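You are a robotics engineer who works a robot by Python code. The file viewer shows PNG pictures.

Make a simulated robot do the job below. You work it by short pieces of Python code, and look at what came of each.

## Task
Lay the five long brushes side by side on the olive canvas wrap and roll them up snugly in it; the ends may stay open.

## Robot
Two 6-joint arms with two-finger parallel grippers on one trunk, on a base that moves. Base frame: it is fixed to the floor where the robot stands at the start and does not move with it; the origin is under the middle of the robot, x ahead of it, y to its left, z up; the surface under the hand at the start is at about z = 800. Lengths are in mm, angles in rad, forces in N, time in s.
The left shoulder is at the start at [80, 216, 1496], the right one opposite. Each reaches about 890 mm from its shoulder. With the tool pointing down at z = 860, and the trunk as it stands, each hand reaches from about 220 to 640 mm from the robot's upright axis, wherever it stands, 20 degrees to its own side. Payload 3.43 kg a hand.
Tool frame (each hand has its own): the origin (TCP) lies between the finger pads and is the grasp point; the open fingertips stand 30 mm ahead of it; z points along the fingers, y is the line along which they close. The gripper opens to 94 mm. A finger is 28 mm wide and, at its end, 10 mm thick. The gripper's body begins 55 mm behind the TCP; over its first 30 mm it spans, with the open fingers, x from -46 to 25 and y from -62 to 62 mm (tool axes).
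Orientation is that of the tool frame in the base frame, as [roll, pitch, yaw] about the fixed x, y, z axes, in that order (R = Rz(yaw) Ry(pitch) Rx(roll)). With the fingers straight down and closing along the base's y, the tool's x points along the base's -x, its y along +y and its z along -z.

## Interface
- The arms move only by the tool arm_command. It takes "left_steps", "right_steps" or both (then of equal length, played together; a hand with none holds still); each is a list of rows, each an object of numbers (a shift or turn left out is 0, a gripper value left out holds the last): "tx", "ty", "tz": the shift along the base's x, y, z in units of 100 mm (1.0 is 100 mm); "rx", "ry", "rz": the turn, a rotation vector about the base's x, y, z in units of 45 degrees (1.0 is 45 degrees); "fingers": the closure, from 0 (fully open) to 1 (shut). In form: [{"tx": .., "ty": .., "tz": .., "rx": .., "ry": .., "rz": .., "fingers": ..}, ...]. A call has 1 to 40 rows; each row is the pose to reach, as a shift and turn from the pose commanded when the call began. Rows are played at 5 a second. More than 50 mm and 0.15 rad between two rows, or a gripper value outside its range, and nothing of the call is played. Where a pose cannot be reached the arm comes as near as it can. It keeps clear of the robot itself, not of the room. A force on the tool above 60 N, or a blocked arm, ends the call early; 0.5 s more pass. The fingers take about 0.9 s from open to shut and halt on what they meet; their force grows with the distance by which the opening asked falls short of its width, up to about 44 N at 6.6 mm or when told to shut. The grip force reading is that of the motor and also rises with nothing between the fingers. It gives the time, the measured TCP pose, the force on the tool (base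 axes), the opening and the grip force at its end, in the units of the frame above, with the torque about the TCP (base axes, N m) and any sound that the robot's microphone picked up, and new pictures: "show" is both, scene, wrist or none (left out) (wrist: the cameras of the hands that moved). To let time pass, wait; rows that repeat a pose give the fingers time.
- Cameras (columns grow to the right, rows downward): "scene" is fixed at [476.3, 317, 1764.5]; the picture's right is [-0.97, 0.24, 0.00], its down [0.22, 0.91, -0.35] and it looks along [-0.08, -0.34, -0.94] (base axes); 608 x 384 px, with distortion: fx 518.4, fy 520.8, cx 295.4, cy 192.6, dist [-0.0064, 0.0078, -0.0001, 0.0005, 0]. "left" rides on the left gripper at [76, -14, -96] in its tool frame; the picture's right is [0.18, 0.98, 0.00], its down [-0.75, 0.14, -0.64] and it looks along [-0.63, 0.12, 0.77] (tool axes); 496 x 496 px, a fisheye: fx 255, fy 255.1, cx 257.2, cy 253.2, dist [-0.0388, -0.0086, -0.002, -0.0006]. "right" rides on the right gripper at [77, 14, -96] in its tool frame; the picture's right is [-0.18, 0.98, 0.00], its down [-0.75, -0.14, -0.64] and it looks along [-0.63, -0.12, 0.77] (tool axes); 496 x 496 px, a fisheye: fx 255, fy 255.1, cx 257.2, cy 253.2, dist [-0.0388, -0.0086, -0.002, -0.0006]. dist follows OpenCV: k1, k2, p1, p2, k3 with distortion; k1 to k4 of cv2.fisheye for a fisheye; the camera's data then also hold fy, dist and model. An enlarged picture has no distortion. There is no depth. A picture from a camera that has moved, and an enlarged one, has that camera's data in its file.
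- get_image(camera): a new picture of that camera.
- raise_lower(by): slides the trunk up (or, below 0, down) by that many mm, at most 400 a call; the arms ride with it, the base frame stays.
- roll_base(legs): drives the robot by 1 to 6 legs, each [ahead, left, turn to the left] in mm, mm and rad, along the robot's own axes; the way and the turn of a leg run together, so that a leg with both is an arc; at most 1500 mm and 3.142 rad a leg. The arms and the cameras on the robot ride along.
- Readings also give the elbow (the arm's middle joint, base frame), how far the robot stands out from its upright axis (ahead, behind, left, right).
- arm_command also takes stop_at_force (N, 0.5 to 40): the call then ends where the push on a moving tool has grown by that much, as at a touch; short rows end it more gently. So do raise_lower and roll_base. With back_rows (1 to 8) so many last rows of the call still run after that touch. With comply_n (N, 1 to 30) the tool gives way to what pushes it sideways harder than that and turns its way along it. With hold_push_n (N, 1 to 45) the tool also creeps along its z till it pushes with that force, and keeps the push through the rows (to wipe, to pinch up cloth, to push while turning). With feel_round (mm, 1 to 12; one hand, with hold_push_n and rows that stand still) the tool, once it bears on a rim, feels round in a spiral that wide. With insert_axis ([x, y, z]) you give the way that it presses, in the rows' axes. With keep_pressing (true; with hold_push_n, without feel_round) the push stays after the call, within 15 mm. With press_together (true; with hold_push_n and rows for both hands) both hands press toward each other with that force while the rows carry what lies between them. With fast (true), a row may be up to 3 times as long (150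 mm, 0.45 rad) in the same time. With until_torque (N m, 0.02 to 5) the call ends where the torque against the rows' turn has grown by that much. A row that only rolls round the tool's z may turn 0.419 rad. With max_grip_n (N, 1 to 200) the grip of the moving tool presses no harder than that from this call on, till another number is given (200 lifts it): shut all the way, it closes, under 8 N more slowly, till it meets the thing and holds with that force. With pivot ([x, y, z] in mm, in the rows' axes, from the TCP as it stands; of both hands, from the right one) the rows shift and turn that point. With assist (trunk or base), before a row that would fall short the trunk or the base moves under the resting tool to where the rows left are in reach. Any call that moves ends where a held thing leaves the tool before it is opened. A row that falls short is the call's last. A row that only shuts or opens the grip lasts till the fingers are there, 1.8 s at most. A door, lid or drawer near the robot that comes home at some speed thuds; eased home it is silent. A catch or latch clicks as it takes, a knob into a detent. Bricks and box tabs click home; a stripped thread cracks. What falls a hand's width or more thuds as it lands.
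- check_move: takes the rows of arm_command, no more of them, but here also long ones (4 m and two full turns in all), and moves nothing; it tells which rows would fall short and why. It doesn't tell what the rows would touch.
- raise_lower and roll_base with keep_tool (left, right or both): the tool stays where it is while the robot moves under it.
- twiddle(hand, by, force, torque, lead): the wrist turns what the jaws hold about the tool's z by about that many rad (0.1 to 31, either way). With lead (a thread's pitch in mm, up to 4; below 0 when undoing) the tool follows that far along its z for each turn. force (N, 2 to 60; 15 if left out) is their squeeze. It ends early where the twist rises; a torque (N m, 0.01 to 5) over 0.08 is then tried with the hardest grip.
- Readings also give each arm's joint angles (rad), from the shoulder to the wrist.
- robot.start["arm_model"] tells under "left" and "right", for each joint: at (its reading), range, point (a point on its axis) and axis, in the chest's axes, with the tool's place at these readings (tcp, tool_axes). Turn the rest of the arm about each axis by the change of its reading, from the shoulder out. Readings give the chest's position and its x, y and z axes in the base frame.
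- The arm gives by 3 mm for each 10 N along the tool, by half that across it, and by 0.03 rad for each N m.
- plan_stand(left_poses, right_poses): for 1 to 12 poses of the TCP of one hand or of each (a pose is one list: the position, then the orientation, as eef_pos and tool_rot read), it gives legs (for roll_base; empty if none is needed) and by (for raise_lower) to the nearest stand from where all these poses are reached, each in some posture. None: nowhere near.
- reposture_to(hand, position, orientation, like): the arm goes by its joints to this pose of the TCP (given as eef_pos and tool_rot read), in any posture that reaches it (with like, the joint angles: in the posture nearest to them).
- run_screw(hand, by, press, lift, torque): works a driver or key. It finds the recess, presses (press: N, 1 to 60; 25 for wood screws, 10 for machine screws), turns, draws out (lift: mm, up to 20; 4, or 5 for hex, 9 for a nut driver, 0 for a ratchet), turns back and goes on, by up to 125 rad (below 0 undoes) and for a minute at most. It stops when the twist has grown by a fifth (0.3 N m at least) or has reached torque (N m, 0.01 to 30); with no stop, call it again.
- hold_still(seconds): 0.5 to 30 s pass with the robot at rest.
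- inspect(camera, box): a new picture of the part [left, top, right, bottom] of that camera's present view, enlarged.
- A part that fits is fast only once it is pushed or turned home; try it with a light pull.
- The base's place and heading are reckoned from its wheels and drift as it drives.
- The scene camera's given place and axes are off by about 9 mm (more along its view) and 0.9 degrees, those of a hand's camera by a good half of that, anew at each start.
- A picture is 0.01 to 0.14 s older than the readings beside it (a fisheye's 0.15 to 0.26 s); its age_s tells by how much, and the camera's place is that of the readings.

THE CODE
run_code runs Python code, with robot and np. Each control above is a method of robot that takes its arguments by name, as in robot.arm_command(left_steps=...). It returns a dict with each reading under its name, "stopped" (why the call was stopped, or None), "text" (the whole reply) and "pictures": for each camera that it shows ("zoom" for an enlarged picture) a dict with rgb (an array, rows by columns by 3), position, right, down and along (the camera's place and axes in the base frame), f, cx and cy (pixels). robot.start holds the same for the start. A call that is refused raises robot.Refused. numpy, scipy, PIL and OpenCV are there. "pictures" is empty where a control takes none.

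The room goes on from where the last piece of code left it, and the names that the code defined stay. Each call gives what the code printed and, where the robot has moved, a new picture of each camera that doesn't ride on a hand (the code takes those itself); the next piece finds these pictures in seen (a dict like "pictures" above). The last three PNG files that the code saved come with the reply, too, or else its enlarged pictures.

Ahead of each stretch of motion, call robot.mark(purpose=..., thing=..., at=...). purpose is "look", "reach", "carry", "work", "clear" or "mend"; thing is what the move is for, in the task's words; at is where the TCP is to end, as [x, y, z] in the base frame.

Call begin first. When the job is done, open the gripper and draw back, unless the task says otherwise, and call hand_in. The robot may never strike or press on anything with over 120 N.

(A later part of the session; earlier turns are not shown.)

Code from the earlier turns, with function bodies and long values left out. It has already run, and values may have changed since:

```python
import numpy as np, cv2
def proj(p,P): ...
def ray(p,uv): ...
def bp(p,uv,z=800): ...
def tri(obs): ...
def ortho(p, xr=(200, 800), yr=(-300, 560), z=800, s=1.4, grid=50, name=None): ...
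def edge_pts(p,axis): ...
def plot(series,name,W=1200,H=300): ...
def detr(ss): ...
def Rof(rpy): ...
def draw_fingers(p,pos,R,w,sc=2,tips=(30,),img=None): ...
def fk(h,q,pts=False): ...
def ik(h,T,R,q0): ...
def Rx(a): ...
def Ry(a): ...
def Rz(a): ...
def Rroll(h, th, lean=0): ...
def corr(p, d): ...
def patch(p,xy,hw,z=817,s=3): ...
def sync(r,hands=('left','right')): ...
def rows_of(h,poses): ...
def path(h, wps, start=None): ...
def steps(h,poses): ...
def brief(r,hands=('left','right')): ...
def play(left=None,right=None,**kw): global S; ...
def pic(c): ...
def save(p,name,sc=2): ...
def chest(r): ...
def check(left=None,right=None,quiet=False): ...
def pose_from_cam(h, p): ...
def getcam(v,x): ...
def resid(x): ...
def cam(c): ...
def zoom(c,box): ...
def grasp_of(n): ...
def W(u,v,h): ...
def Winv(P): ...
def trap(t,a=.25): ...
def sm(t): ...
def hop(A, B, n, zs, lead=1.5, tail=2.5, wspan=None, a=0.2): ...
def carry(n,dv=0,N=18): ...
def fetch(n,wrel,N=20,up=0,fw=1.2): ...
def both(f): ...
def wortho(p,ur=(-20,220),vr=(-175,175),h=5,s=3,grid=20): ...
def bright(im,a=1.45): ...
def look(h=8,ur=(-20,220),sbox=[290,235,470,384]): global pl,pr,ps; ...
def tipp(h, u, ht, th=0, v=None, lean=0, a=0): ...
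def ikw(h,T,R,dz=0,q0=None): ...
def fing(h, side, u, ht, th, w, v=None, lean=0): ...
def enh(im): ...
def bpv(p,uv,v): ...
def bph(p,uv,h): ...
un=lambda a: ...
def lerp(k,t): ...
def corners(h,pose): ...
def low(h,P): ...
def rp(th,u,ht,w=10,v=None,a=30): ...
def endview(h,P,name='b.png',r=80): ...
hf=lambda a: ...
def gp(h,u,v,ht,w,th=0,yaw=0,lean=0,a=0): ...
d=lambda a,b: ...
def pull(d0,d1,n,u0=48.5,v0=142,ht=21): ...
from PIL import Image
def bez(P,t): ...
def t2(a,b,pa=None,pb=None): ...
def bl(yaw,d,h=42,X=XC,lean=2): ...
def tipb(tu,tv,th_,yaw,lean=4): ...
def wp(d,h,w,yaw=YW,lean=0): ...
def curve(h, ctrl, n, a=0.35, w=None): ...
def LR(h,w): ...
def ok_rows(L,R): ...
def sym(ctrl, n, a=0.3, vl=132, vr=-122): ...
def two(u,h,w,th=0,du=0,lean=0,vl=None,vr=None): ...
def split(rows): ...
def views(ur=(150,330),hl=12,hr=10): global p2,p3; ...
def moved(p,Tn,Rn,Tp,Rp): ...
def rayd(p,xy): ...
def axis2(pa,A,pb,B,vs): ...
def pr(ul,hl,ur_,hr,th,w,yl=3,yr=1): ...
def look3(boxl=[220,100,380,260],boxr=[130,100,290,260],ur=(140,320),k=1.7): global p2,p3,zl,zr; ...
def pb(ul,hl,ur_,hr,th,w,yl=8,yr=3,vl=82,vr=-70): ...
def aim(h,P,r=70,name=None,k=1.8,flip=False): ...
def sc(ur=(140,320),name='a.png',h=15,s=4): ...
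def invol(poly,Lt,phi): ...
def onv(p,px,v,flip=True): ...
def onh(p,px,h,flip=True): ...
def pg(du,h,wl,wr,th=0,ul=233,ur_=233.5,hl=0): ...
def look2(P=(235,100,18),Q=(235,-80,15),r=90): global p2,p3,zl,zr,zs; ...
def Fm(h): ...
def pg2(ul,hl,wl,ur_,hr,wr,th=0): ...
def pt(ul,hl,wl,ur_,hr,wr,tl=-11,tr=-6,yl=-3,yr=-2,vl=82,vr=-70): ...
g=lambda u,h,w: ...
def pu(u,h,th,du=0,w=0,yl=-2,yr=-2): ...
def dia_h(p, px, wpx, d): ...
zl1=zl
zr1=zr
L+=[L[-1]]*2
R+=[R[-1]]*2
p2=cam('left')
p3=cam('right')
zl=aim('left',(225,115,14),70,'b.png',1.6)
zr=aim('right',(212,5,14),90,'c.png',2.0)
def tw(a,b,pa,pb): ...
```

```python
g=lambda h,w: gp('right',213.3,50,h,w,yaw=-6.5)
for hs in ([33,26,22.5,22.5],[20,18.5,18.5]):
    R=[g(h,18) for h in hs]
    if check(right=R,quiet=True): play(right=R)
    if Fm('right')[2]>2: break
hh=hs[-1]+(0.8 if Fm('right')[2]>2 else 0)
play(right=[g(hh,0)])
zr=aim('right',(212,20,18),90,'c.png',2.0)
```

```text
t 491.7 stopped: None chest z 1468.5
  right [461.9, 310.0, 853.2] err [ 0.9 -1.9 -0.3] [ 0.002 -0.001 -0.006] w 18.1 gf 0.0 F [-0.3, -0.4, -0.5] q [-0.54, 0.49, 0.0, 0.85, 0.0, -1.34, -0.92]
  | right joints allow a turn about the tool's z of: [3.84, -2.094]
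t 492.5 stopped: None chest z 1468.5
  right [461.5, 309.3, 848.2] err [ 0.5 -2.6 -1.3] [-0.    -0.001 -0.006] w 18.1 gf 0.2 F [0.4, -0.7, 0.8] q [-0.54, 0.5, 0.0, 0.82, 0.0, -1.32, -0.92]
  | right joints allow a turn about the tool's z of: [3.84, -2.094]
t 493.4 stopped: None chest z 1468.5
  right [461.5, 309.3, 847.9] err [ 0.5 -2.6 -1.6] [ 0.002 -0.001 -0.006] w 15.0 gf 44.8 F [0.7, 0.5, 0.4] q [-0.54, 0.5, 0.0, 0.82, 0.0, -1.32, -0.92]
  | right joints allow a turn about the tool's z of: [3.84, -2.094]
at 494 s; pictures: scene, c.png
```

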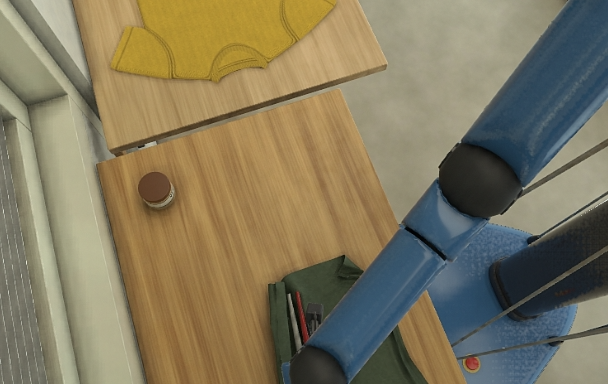

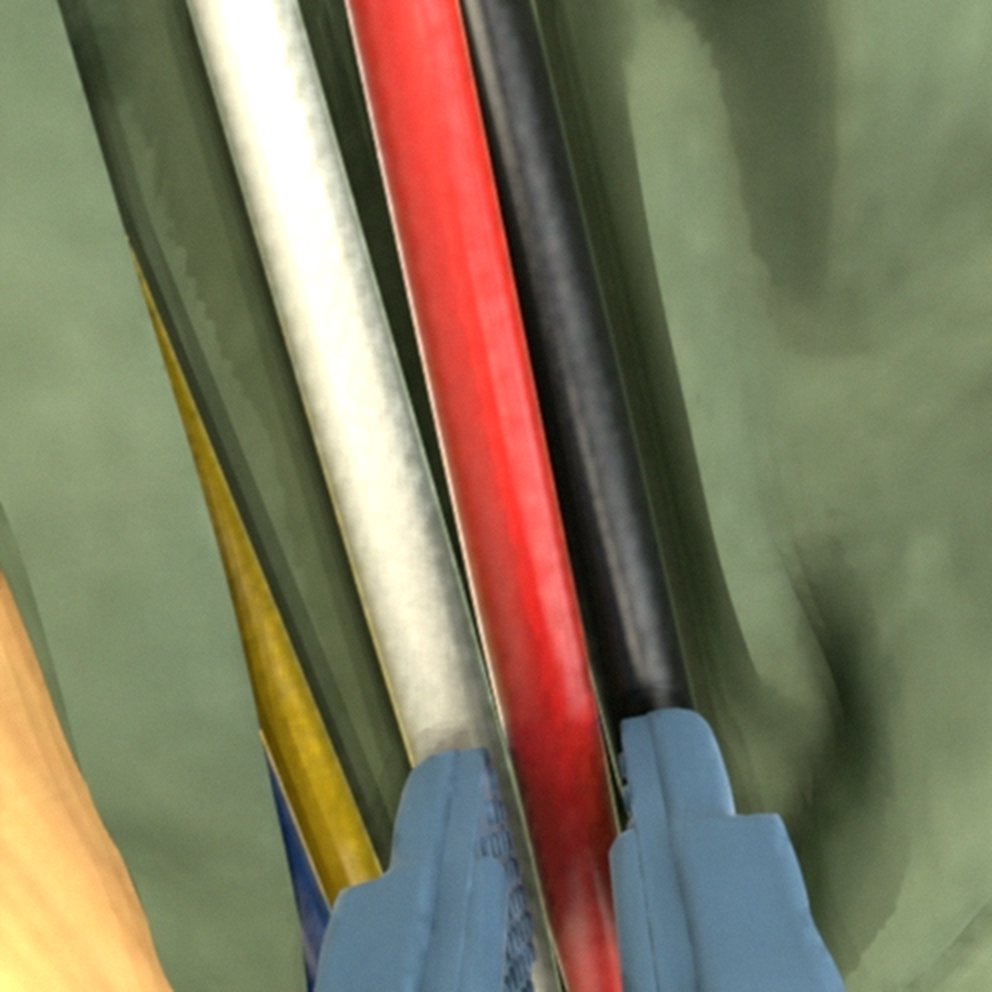

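```python
S=robot.hold_still(seconds=0.5); print(S['right_grip_width'],S['right_grip_force'],S['right_mean force'])
zr=aim('right',(213,45,18),50,'c.png',2.0); zl=aim('left',(225,115,14),70,'b.png',1.6)
```

```text
15.0 44.0 [0.37, -0.75, 1.09]
at 495 s; pictures: scene, c.png, b.png
```

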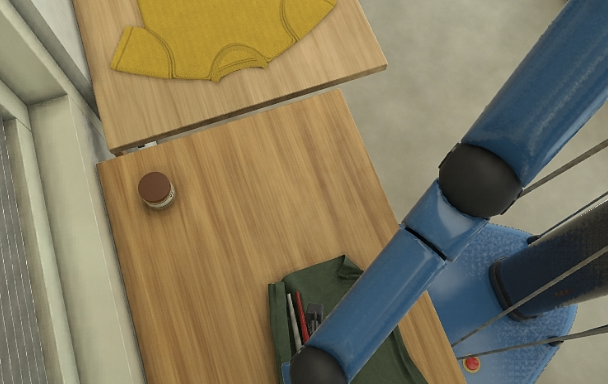

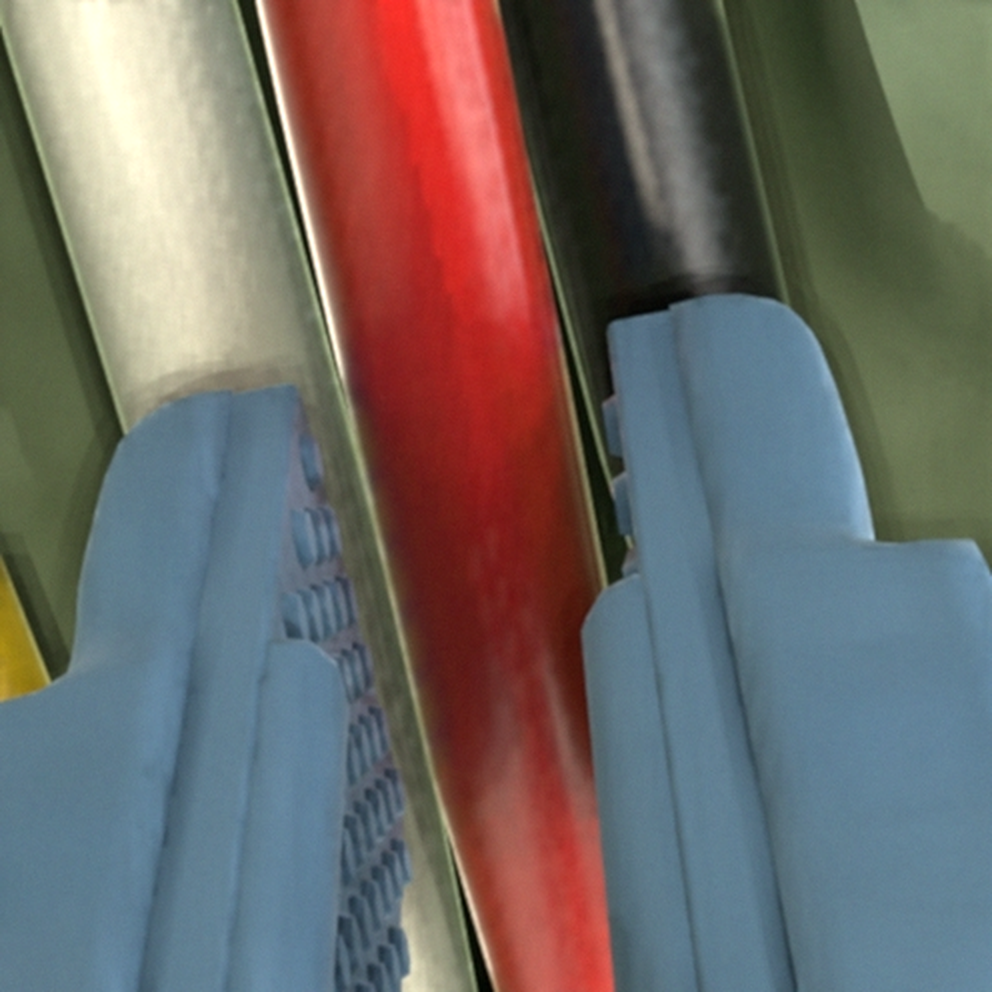

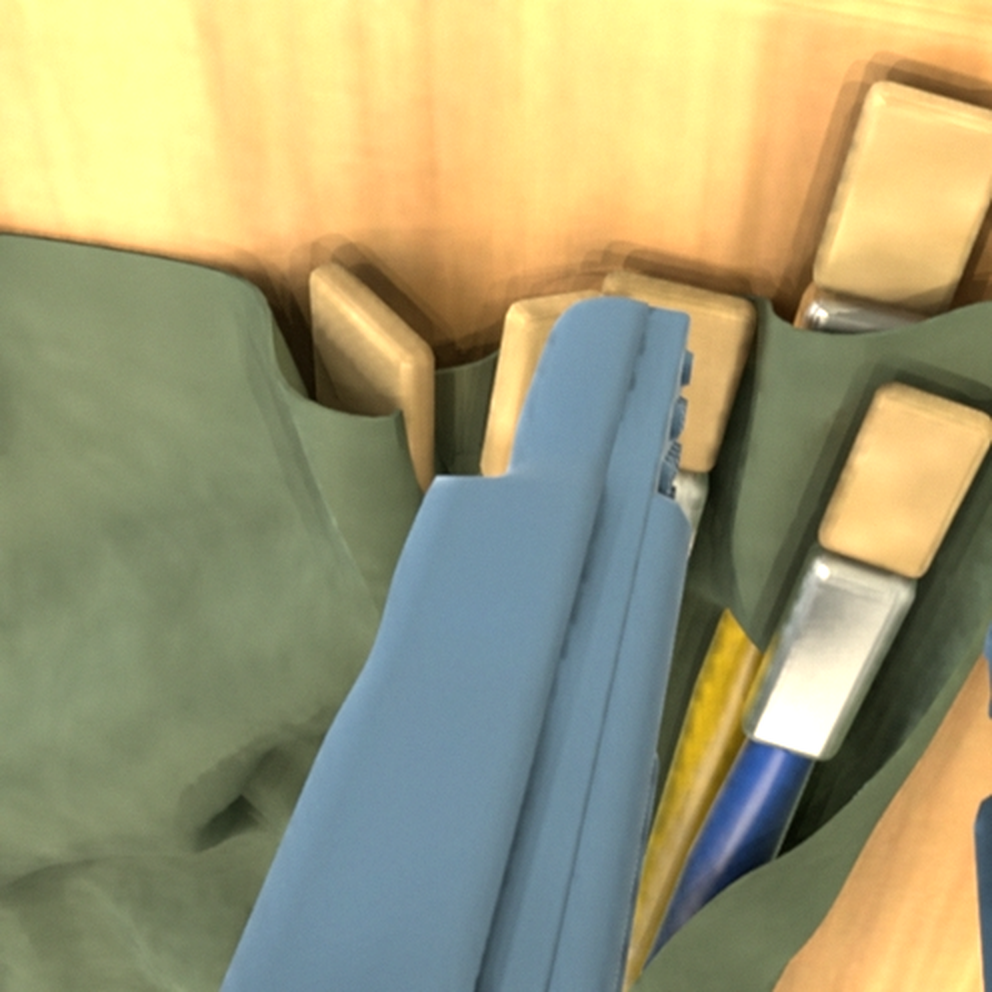

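```python
R=[g(22,0),g(26.5,0),g(26.5,0)]
if check(right=R,quiet=True): play(right=R)
zr=aim('right',(213,35,24),70,'c.png',2.0); zl=aim('left',(225,115,14),70,'b.png',1.6)
```

```text
t 495.3 stopped: None chest z 1468.5
  right [460.8, 310.6, 857.0] err [-0.2 -1.3 -0.5] [ 0.002 -0.001 -0.006] w 15.0 gf 43.5 F [0.2, -0.1, 0.1] q [-0.54, 0.48, 0.0, 0.87, 0.0, -1.36, -0.92]
  | right joints allow a turn about the tool's z of: [3.84, -2.094]
at 497 s; pictures: scene, c.png, b.png
```

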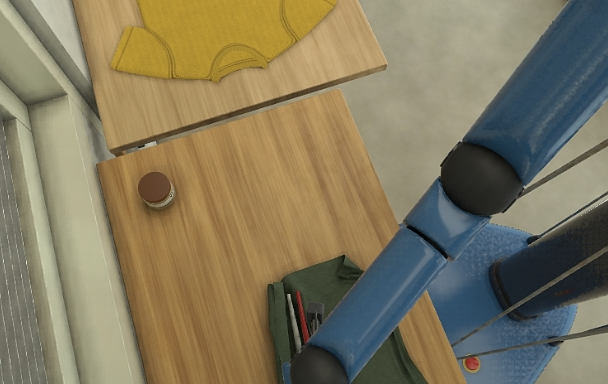

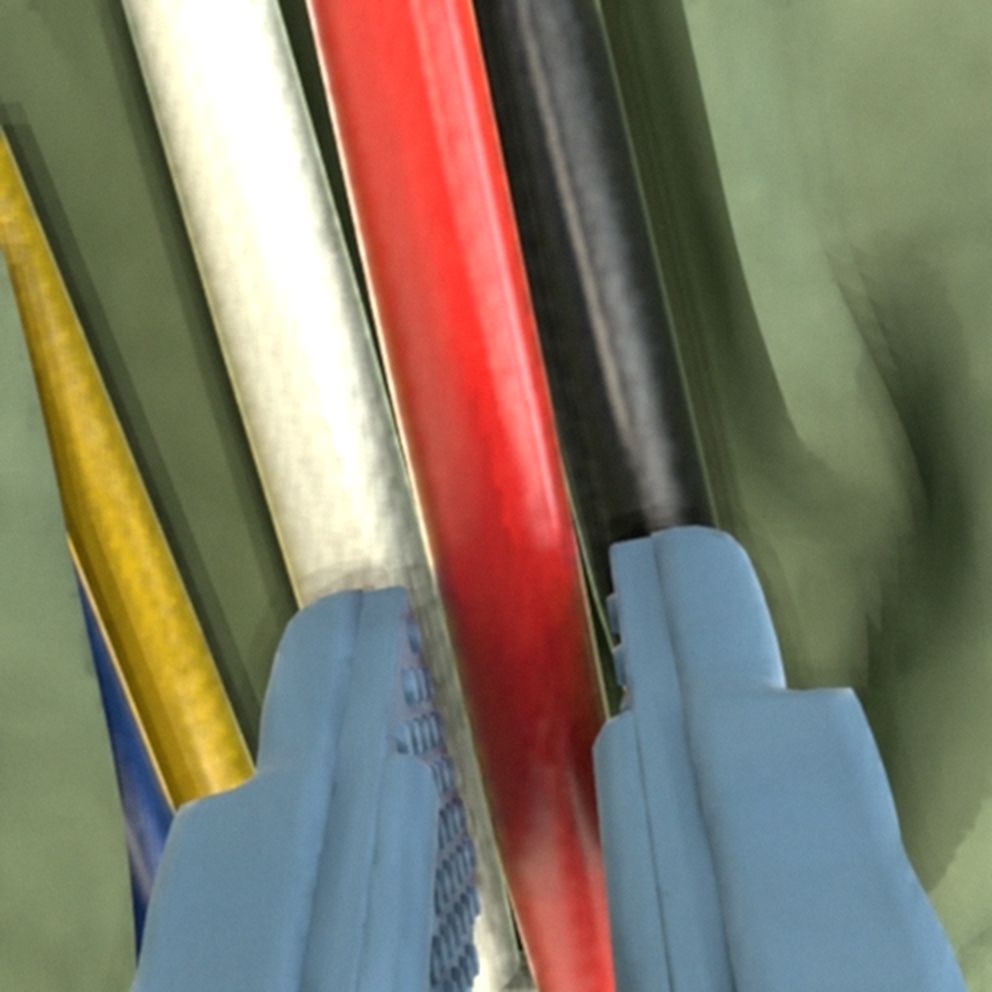

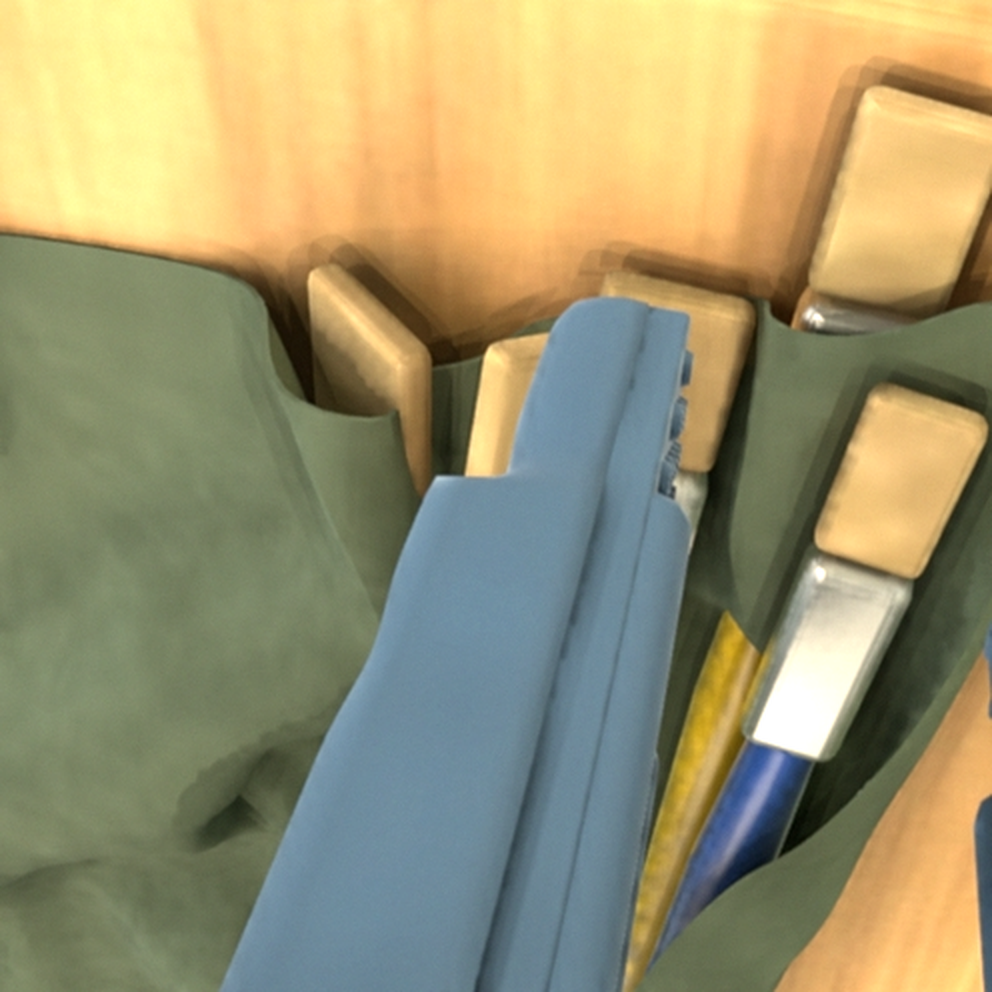

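```python
robot.mark(purpose='mend',thing='red long brush',at=[float(x) for x in gp('right',230,-280,6,0)[0]])
R=curve('right',[(213.3,50,26.5,-6.5,0,0,0),(212,50,75,-6.5,0,0,0),(225,-200,85,-2,3,0,0),(230,-278,60,0,4,0,0),(230,-280,16,0,4,0,0)],15); R+=[R[-1]]
if check(right=R): play(right=R)
zs=zoom('scene',[170,110,370,310]); Image.fromarray(bright(zs['rgb'],1.4)).resize((992,992),Image.LANCZOS).save('a.png')
zr=aim('right',(230,-340,12),110,'c.png',1.3); zl=aim('left',(225,100,14),90,'b.png',1.6)
```

```text
check 16 [(45.6, 0.018)] every row is in reach
t 500.1 stopped: None chest z 1468.5
  right [501.6, -19.7, 846.3] err [-0.9 -1.6 -0.6] [0.001 0.002 0.001] w 15.0 gf 43.9 F [-0.9, 0.2, 0.3] q [0.19, 0.32, 0.0, 1.09, 0.07, -1.43, -1.78]
  | right joints allow a turn about the tool's z of: [4.712, -1.222]
at 500 s; pictures: scene, a.png, c.png, b.png
```

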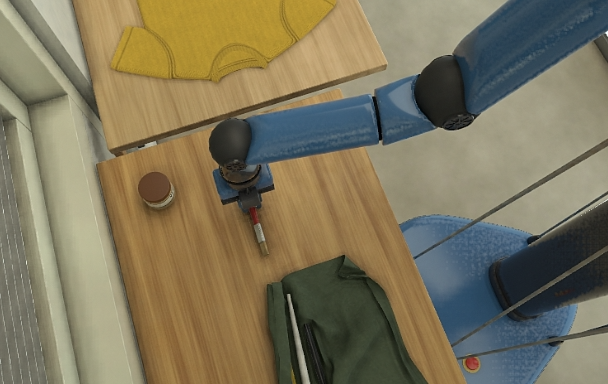

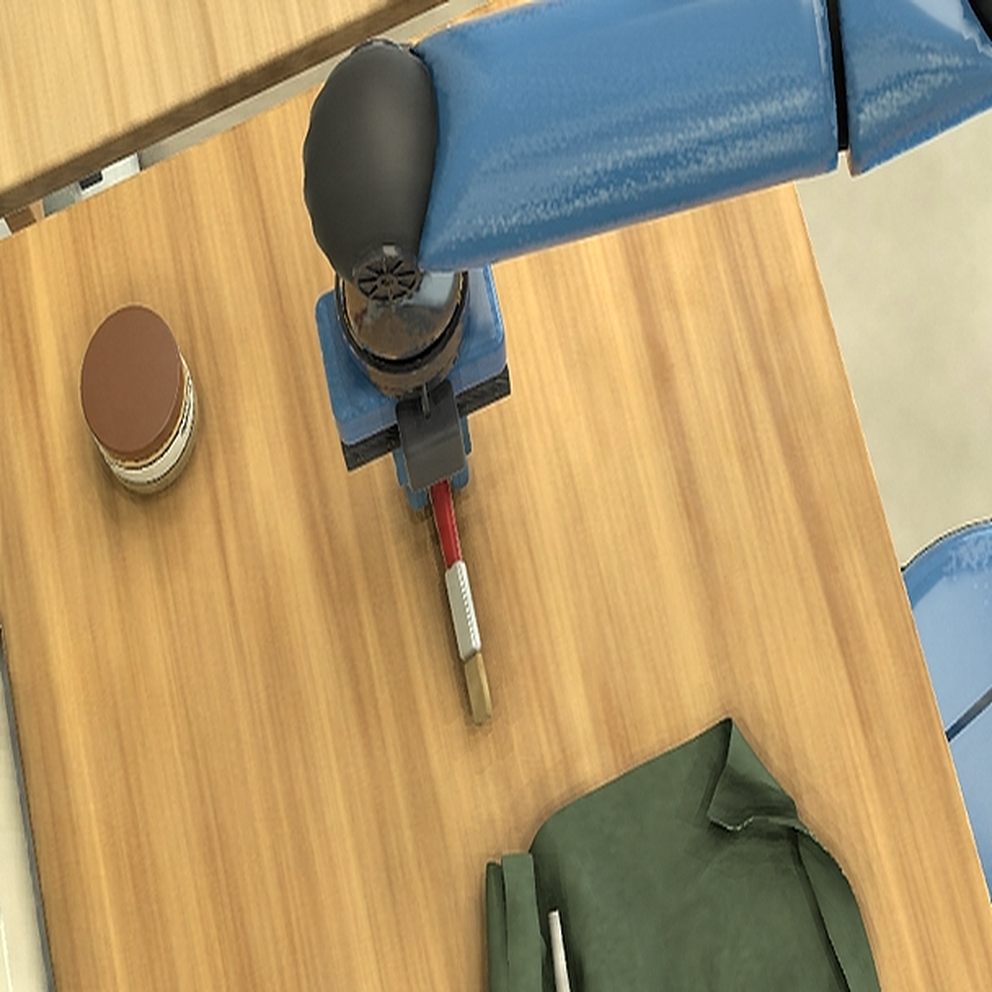

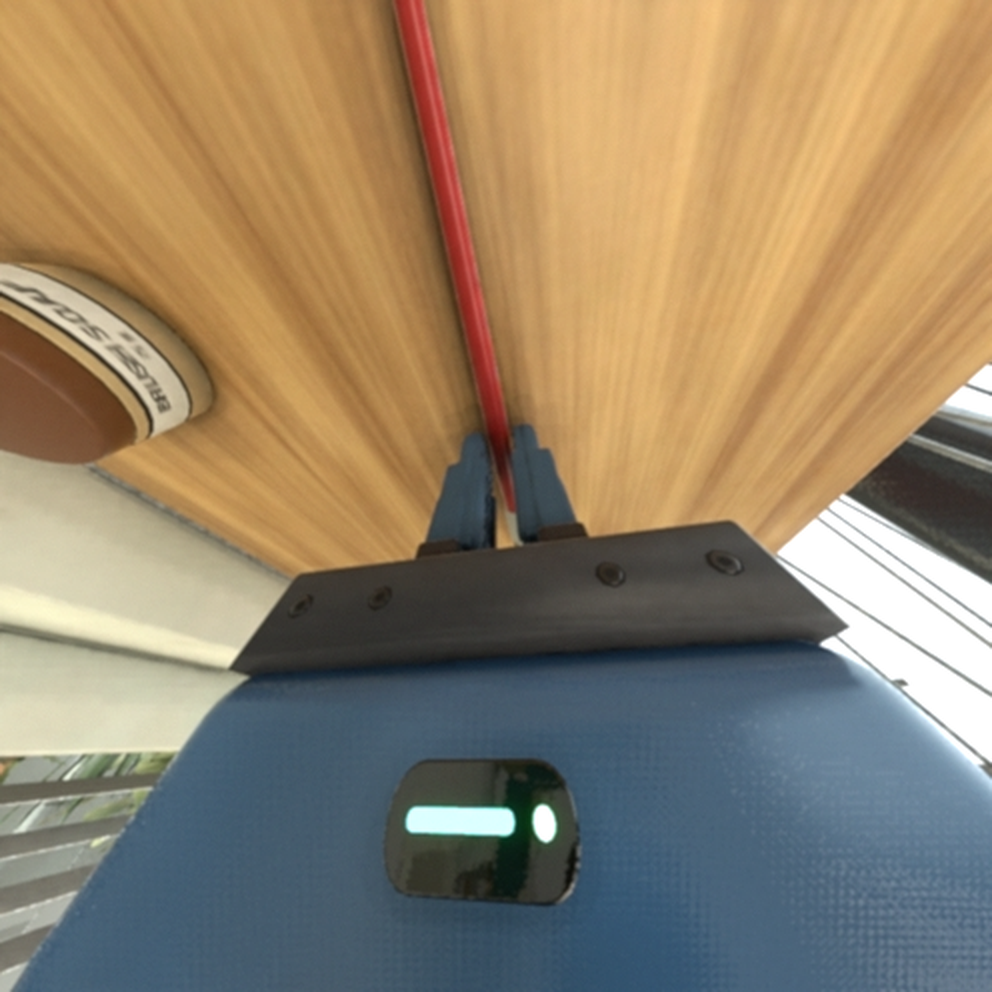

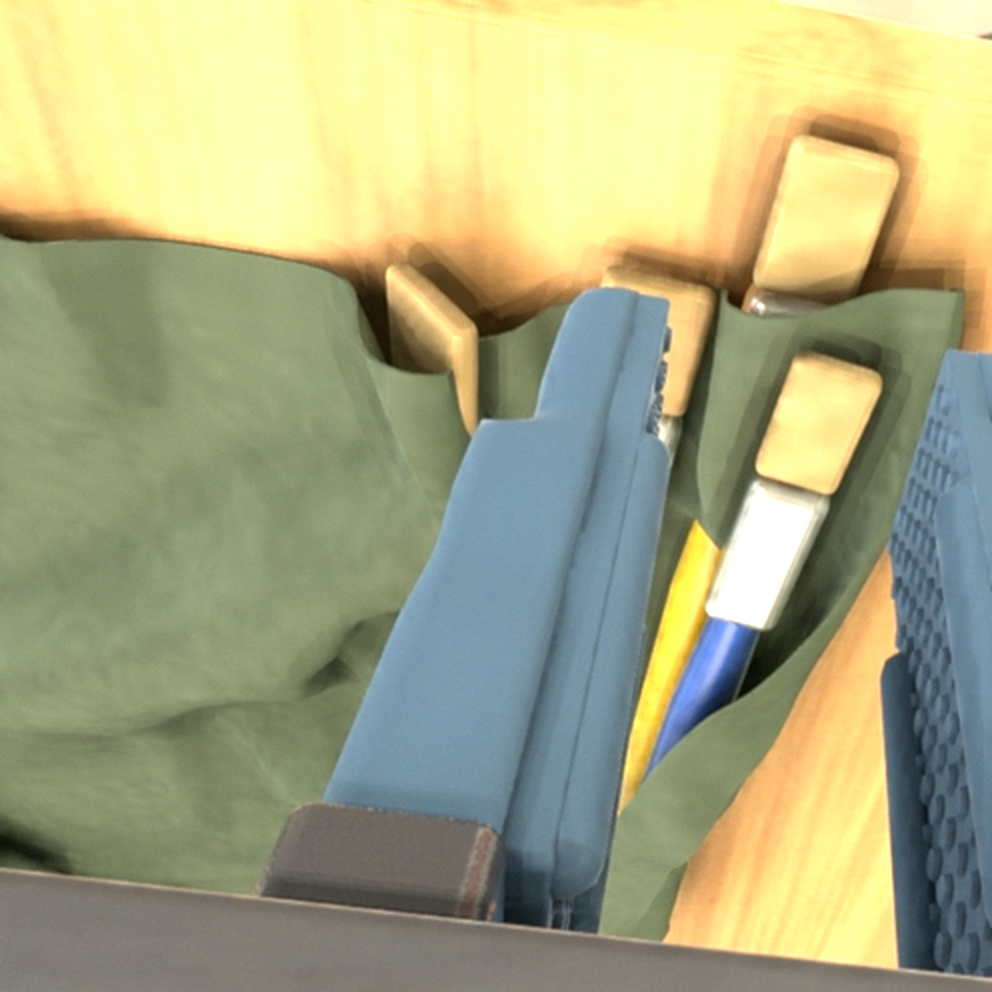

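```python
g=lambda h,w: gp('right',230,-280,h,w,lean=4)
play(right=[g(12,0),g(8.5,0),g(7,0),g(7,20),g(7.5,21)])
robot.mark(purpose='mend',thing='white long brush',at=[float(x) for x in gp('right',228,50,12,20)[0]])
R=curve('right',[(230,-280,7.5,0,4,0,21),(230,-280,70,0,4,0,21),(228,-60,90,-4,0,0,21),(229,48,70,-7,0,0,21),(229,50,42,-7,0,0,21)],15); R+=[R[-1]]
if check(right=R): play(right=R)
def both(ur=(150,310),vl=(26,196),vr=(-100,70),h=14,Pl=(235,115,14),Pr=(228,10,14)):
    global p2,p3,zl,zr
    p2=cam('left'); p3=cam('right')
    Image.fromarray(np.hstack([wortho(p2,ur=ur,vr=vl,h=h,s=4,grid=10),wortho(p3,ur=ur,vr=vr,h=h,s=4,grid=10)])).save('a.png')
    zl=aim('left',Pl,80,'b.png',1.6); zr=aim('right',Pr,100,'c.png',1.8)
both()
```

```text
t 502.4 stopped: None chest z 1468.5
  right [501.8, -19.7, 838.0] err [-0.7 -1.6 -0.4] [ 0.004 -0.    -0.001] w 21.1 gf 0.1 F [1.0, -0.2, -0.2] q [0.2, 0.34, 0.0, 1.05, 0.07, -1.4, -1.78]
  | right joints allow a turn about the tool's z of: [4.712, -1.222]
check 16 [(44.5, 0.019)] every row is in reach
t 505.7 stopped: None chest z 1468.5
  right [476.4, 311.3, 872.7] err [-0.2 -1.7 -0.3] [ 0.001  0.002 -0.005] w 21.1 gf 0.0 F [0.4, 0.0, 0.5] q [-0.52, 0.52, 0.0, 0.86, 0.0, -1.38, -0.92]
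  | right joints allow a turn about the tool's z of: [3.84, -2.094]
at 506 s; pictures: scene, a.png, b.png, c.png
```

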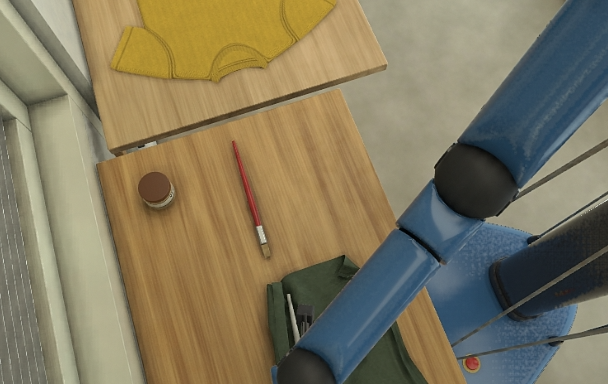

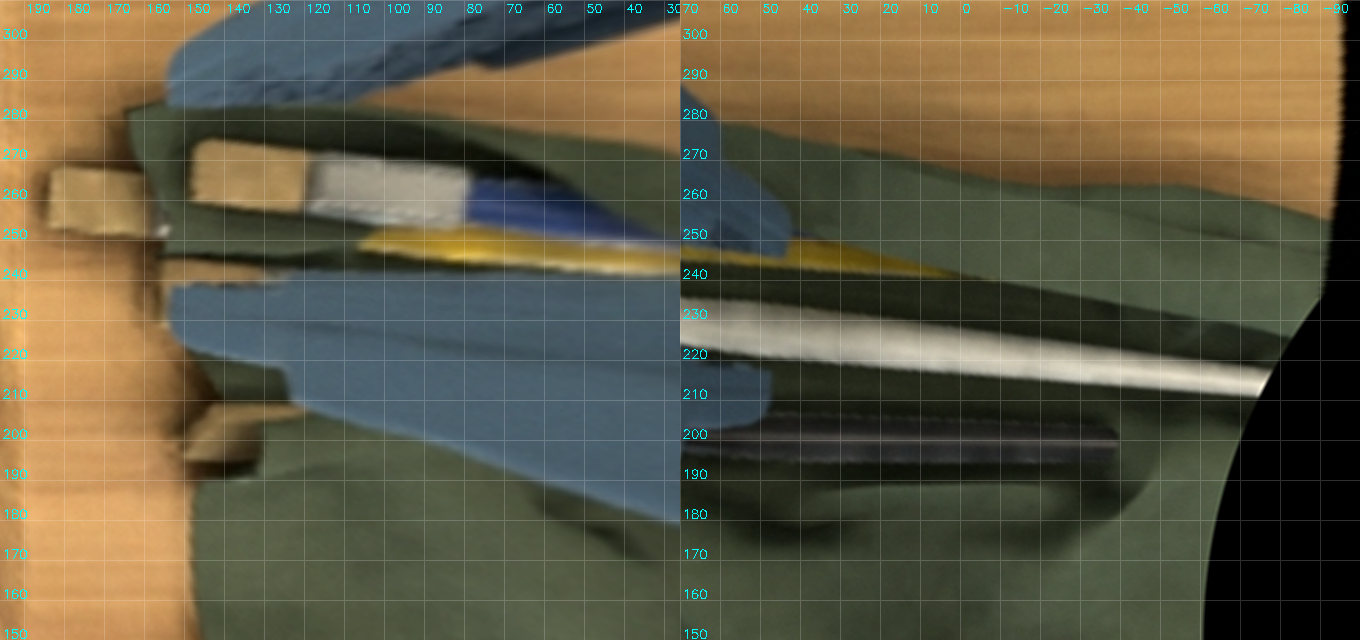

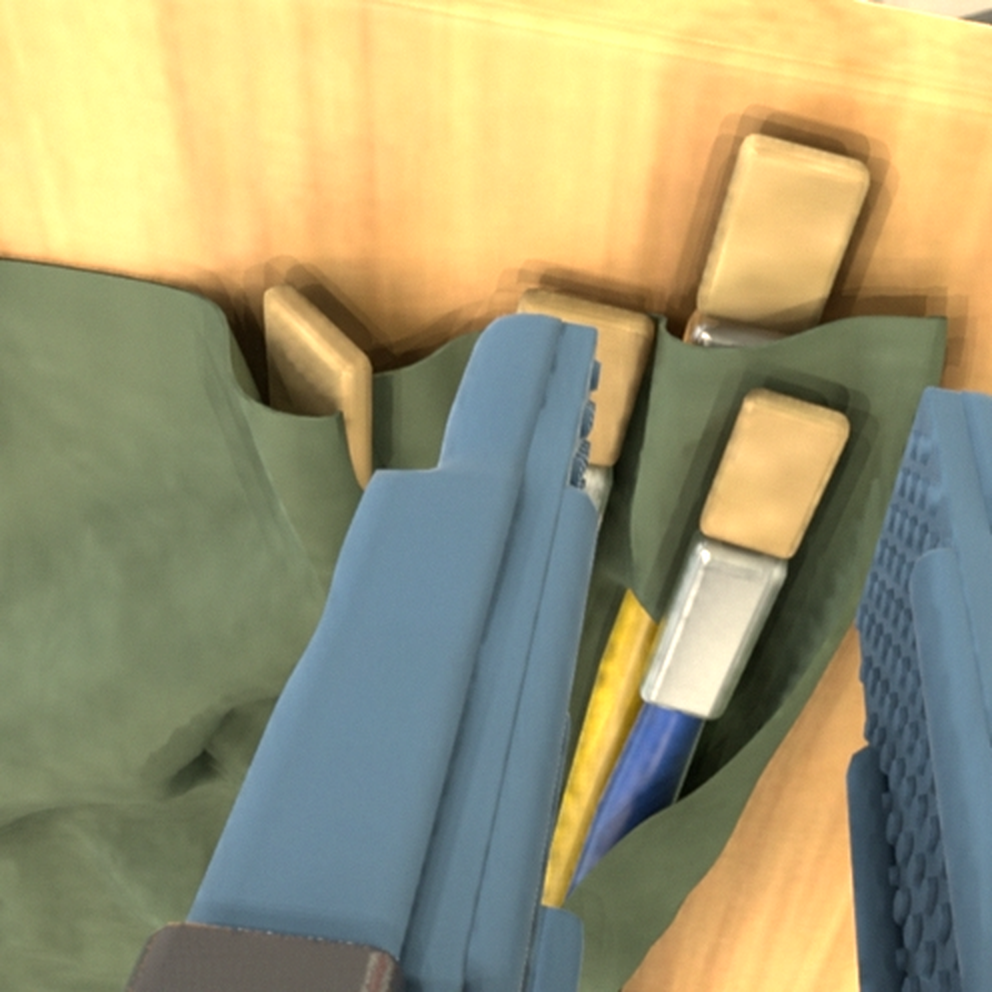

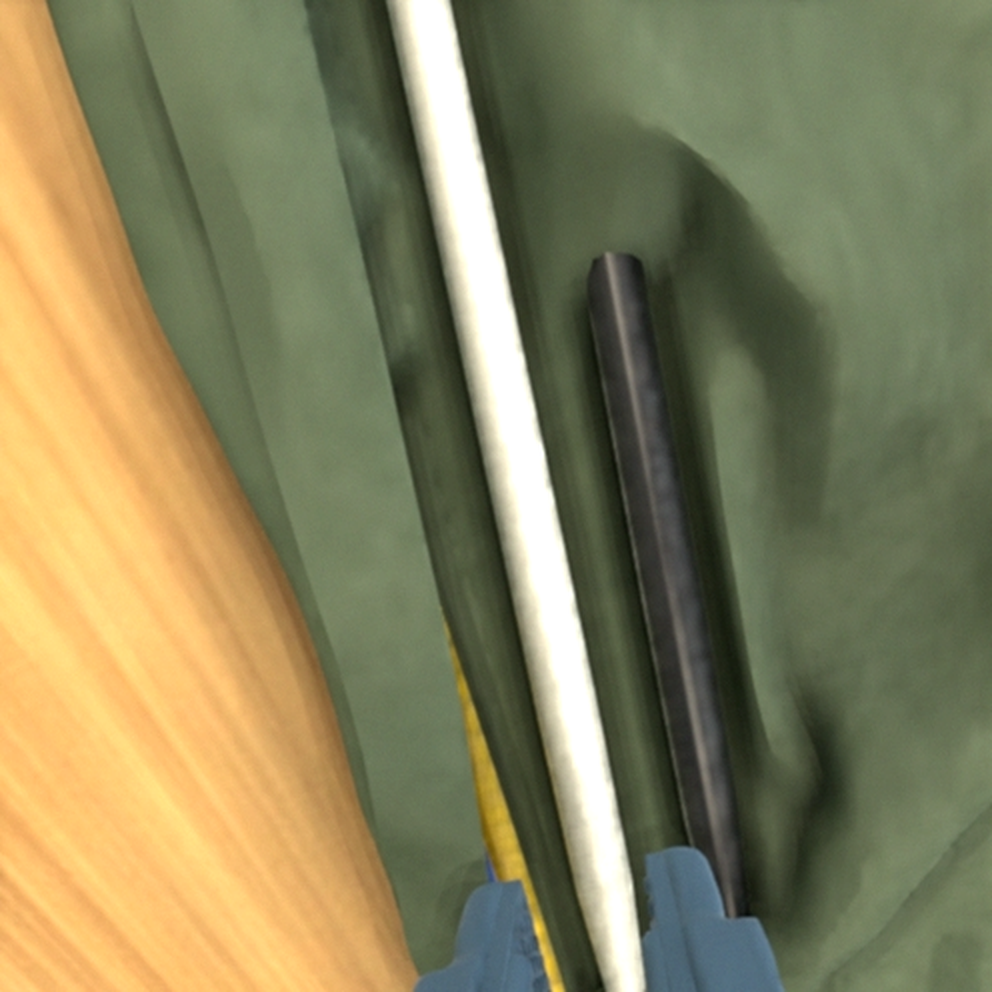

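```python
g=lambda h,w: gp('right',221.5,8,h,w,yaw=-6.3)
R=curve('right',[(229,50,42,-7,0,0,21),(223,15,42,-6.3,0,0,20),(221.5,8,18,-6.3,0,0,20)],5)+[g(15,20),g(15,20)]
if check(right=R,quiet=True): play(right=R)
hh=15
if Fm('right')[2]<2:
    hh=11.5; play(right=[g(13,20),g(hh,20),g(hh,20)])
if Fm('right')[2]>2: hh+=1
play(right=[g(hh,0)])
R=[g(hh+6,0),g(hh+16,0),g(hh+26,0),g(hh+26,0)]
play(right=R)
both()
```

```text
t 507.3 stopped: None chest z 1468.6
  right [472.8, 268.5, 847.2] err [ 0.5 -2.1  1.2] [0.007 0.002 0.002] w 21.1 gf 0.0 F [1.3, -0.3, 3.5] q [-0.45, 0.45, 0.0, 0.89, 0.0, -1.34, -1.01]
  | right joints allow a turn about the tool's z of: [4.014, -1.92]
t 508.1 stopped: None chest z 1468.5
  right [472.6, 268.5, 847.4] err [ 0.3 -2.1  0.4] [0.007 0.002 0.002] w 0.1 gf 33.6 F [0.0, -0.3, -0.5] q [-0.45, 0.45, 0.0, 0.9, 0.0, -1.34, -1.01]
  | right joints allow a turn about the tool's z of: [4.014, -1.92]
t 509.1 stopped: None chest z 1468.5
  right [471.3, 269.7, 871.7] err [-1.  -0.9 -1.3] [0.007 0.002 0.002] w 0.1 gf 33.8 F [-0.3, -1.3, -0.6] q [-0.45, 0.42, 0.0, 1.03, 0.0, -1.45, -1.01]
  | right joints allow a turn about the tool's z of: [4.014, -1.92]
at 509 s; pictures: scene, a.png, b.png, c.png
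```

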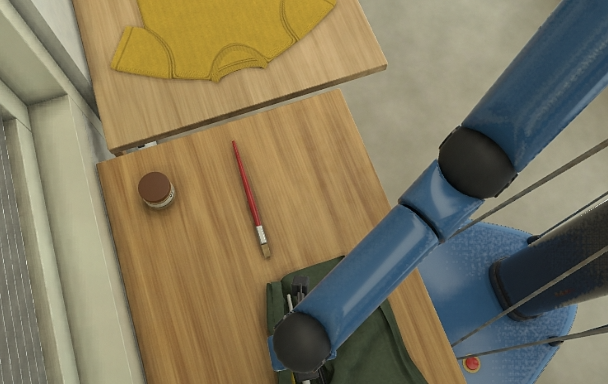

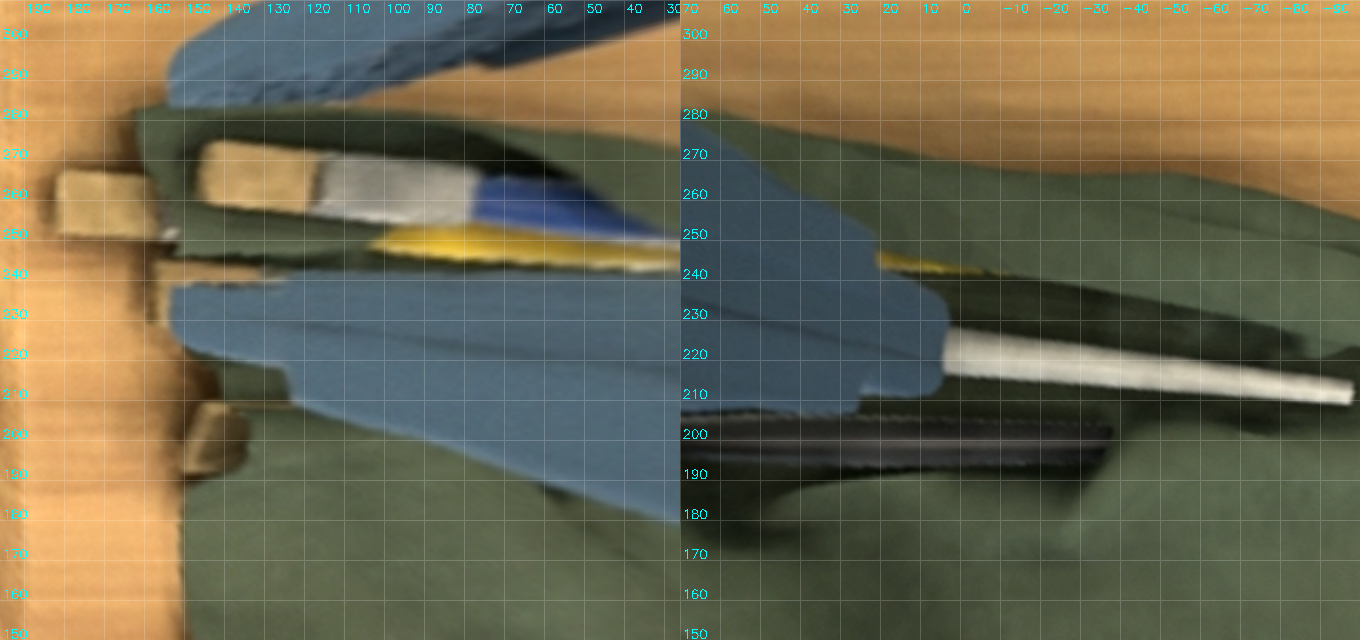

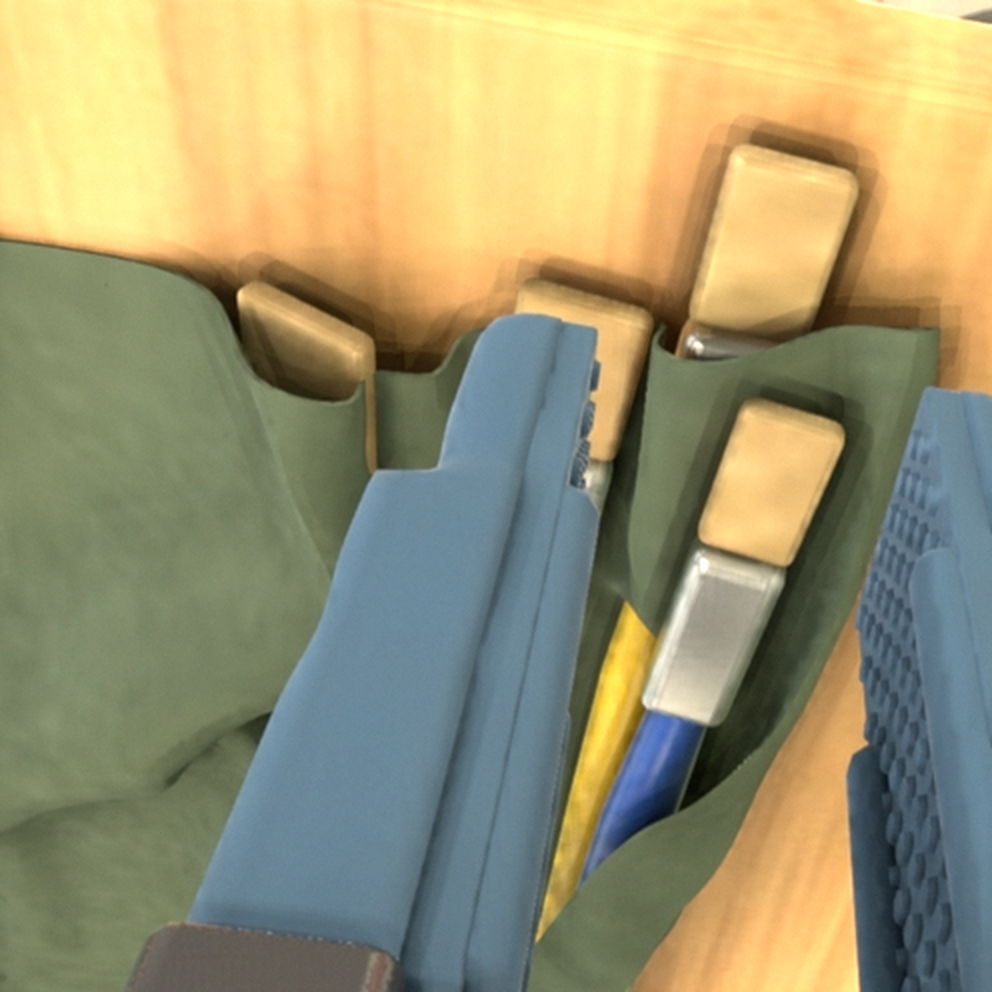

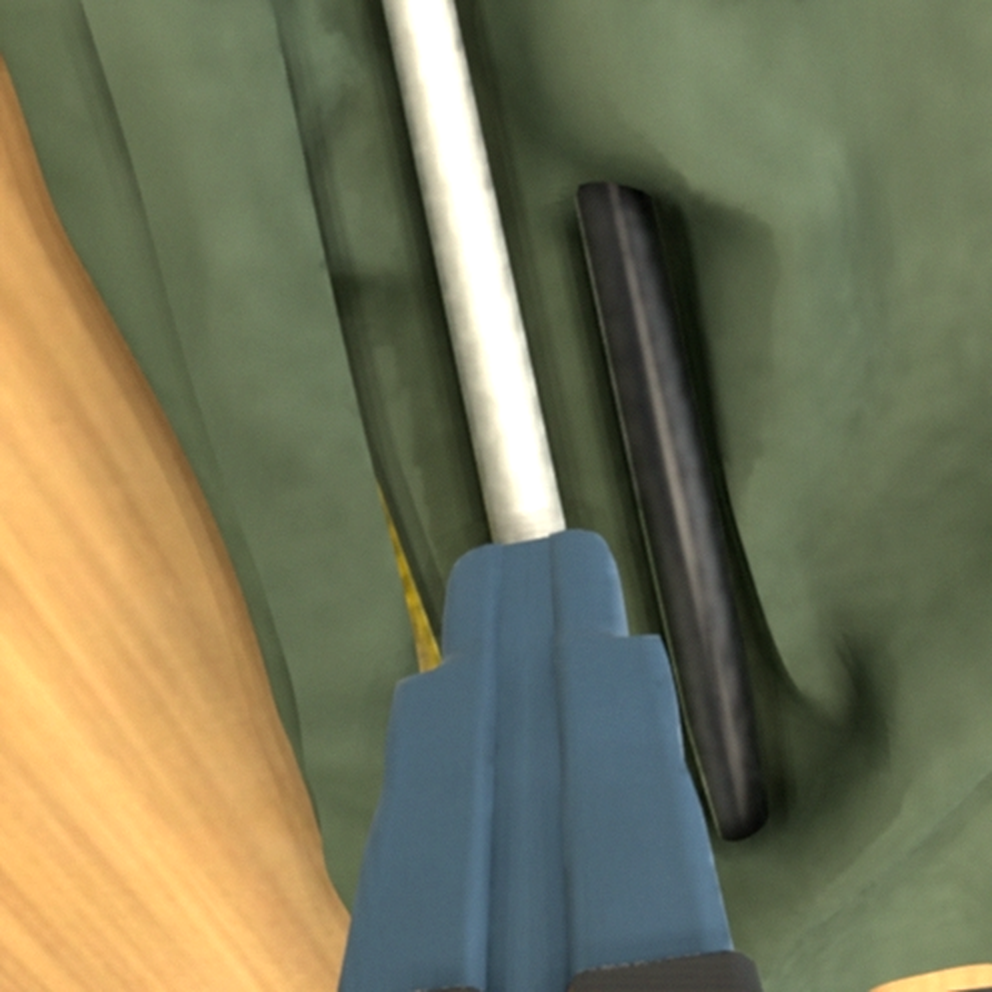

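```python
robot.mark(purpose='mend',thing='black long brush',at=[float(x) for x in gp('right',200,52,6,24,th=10)[0]])
R=curve('right',[(221.5,8,41,-6.3,0,0,0),(208,35,44,-2,0,6,24),(199,52,30,0,0,10,25)],5); R+=[R[-1]]*2
L=curve('left',[(258,172,62,0,8,0,30),(225,172,60,0,16,0,30),(202,160,48,0,24,0,32)],5); L+=[L[-1]]*2
zl1=zl
if check(left=L,right=R): play(left=L,right=R)
both(Pl=(205,120,12),Pr=(200,20,10))
```

```text
check 7 [(15.3, 0.073), (12.8, 0.054)] every row is in reach
t 511.5 stopped: None chest z 1468.5
  left [441.7, 433.7, 875.3] err [ 1.2  0.8 -1.1] [0.001 0.006 0.   ] w 31.4 gf 0.1 F [-0.4, 0.5, 0.6] q [0.08, 0.21, 0.0, 1.29, 0.41, -1.55, -1.67]
  right [450.9, 310.3, 859.2] err [-0.8 -2.9 -1.3] [0.002 0.004 0.002] w 24.5 gf 0.0 F [0.2, 0.1, 0.7] q [-0.51, 0.6, 0.0, 0.67, 0.09, -1.43, -1.08]
  | left joints allow a turn about the tool's z of: [1.222, -4.538]
  | right joints allow a turn about the tool's z of: [4.014, -1.92]
at 512 s; pictures: scene, a.png, b.png, c.png
```

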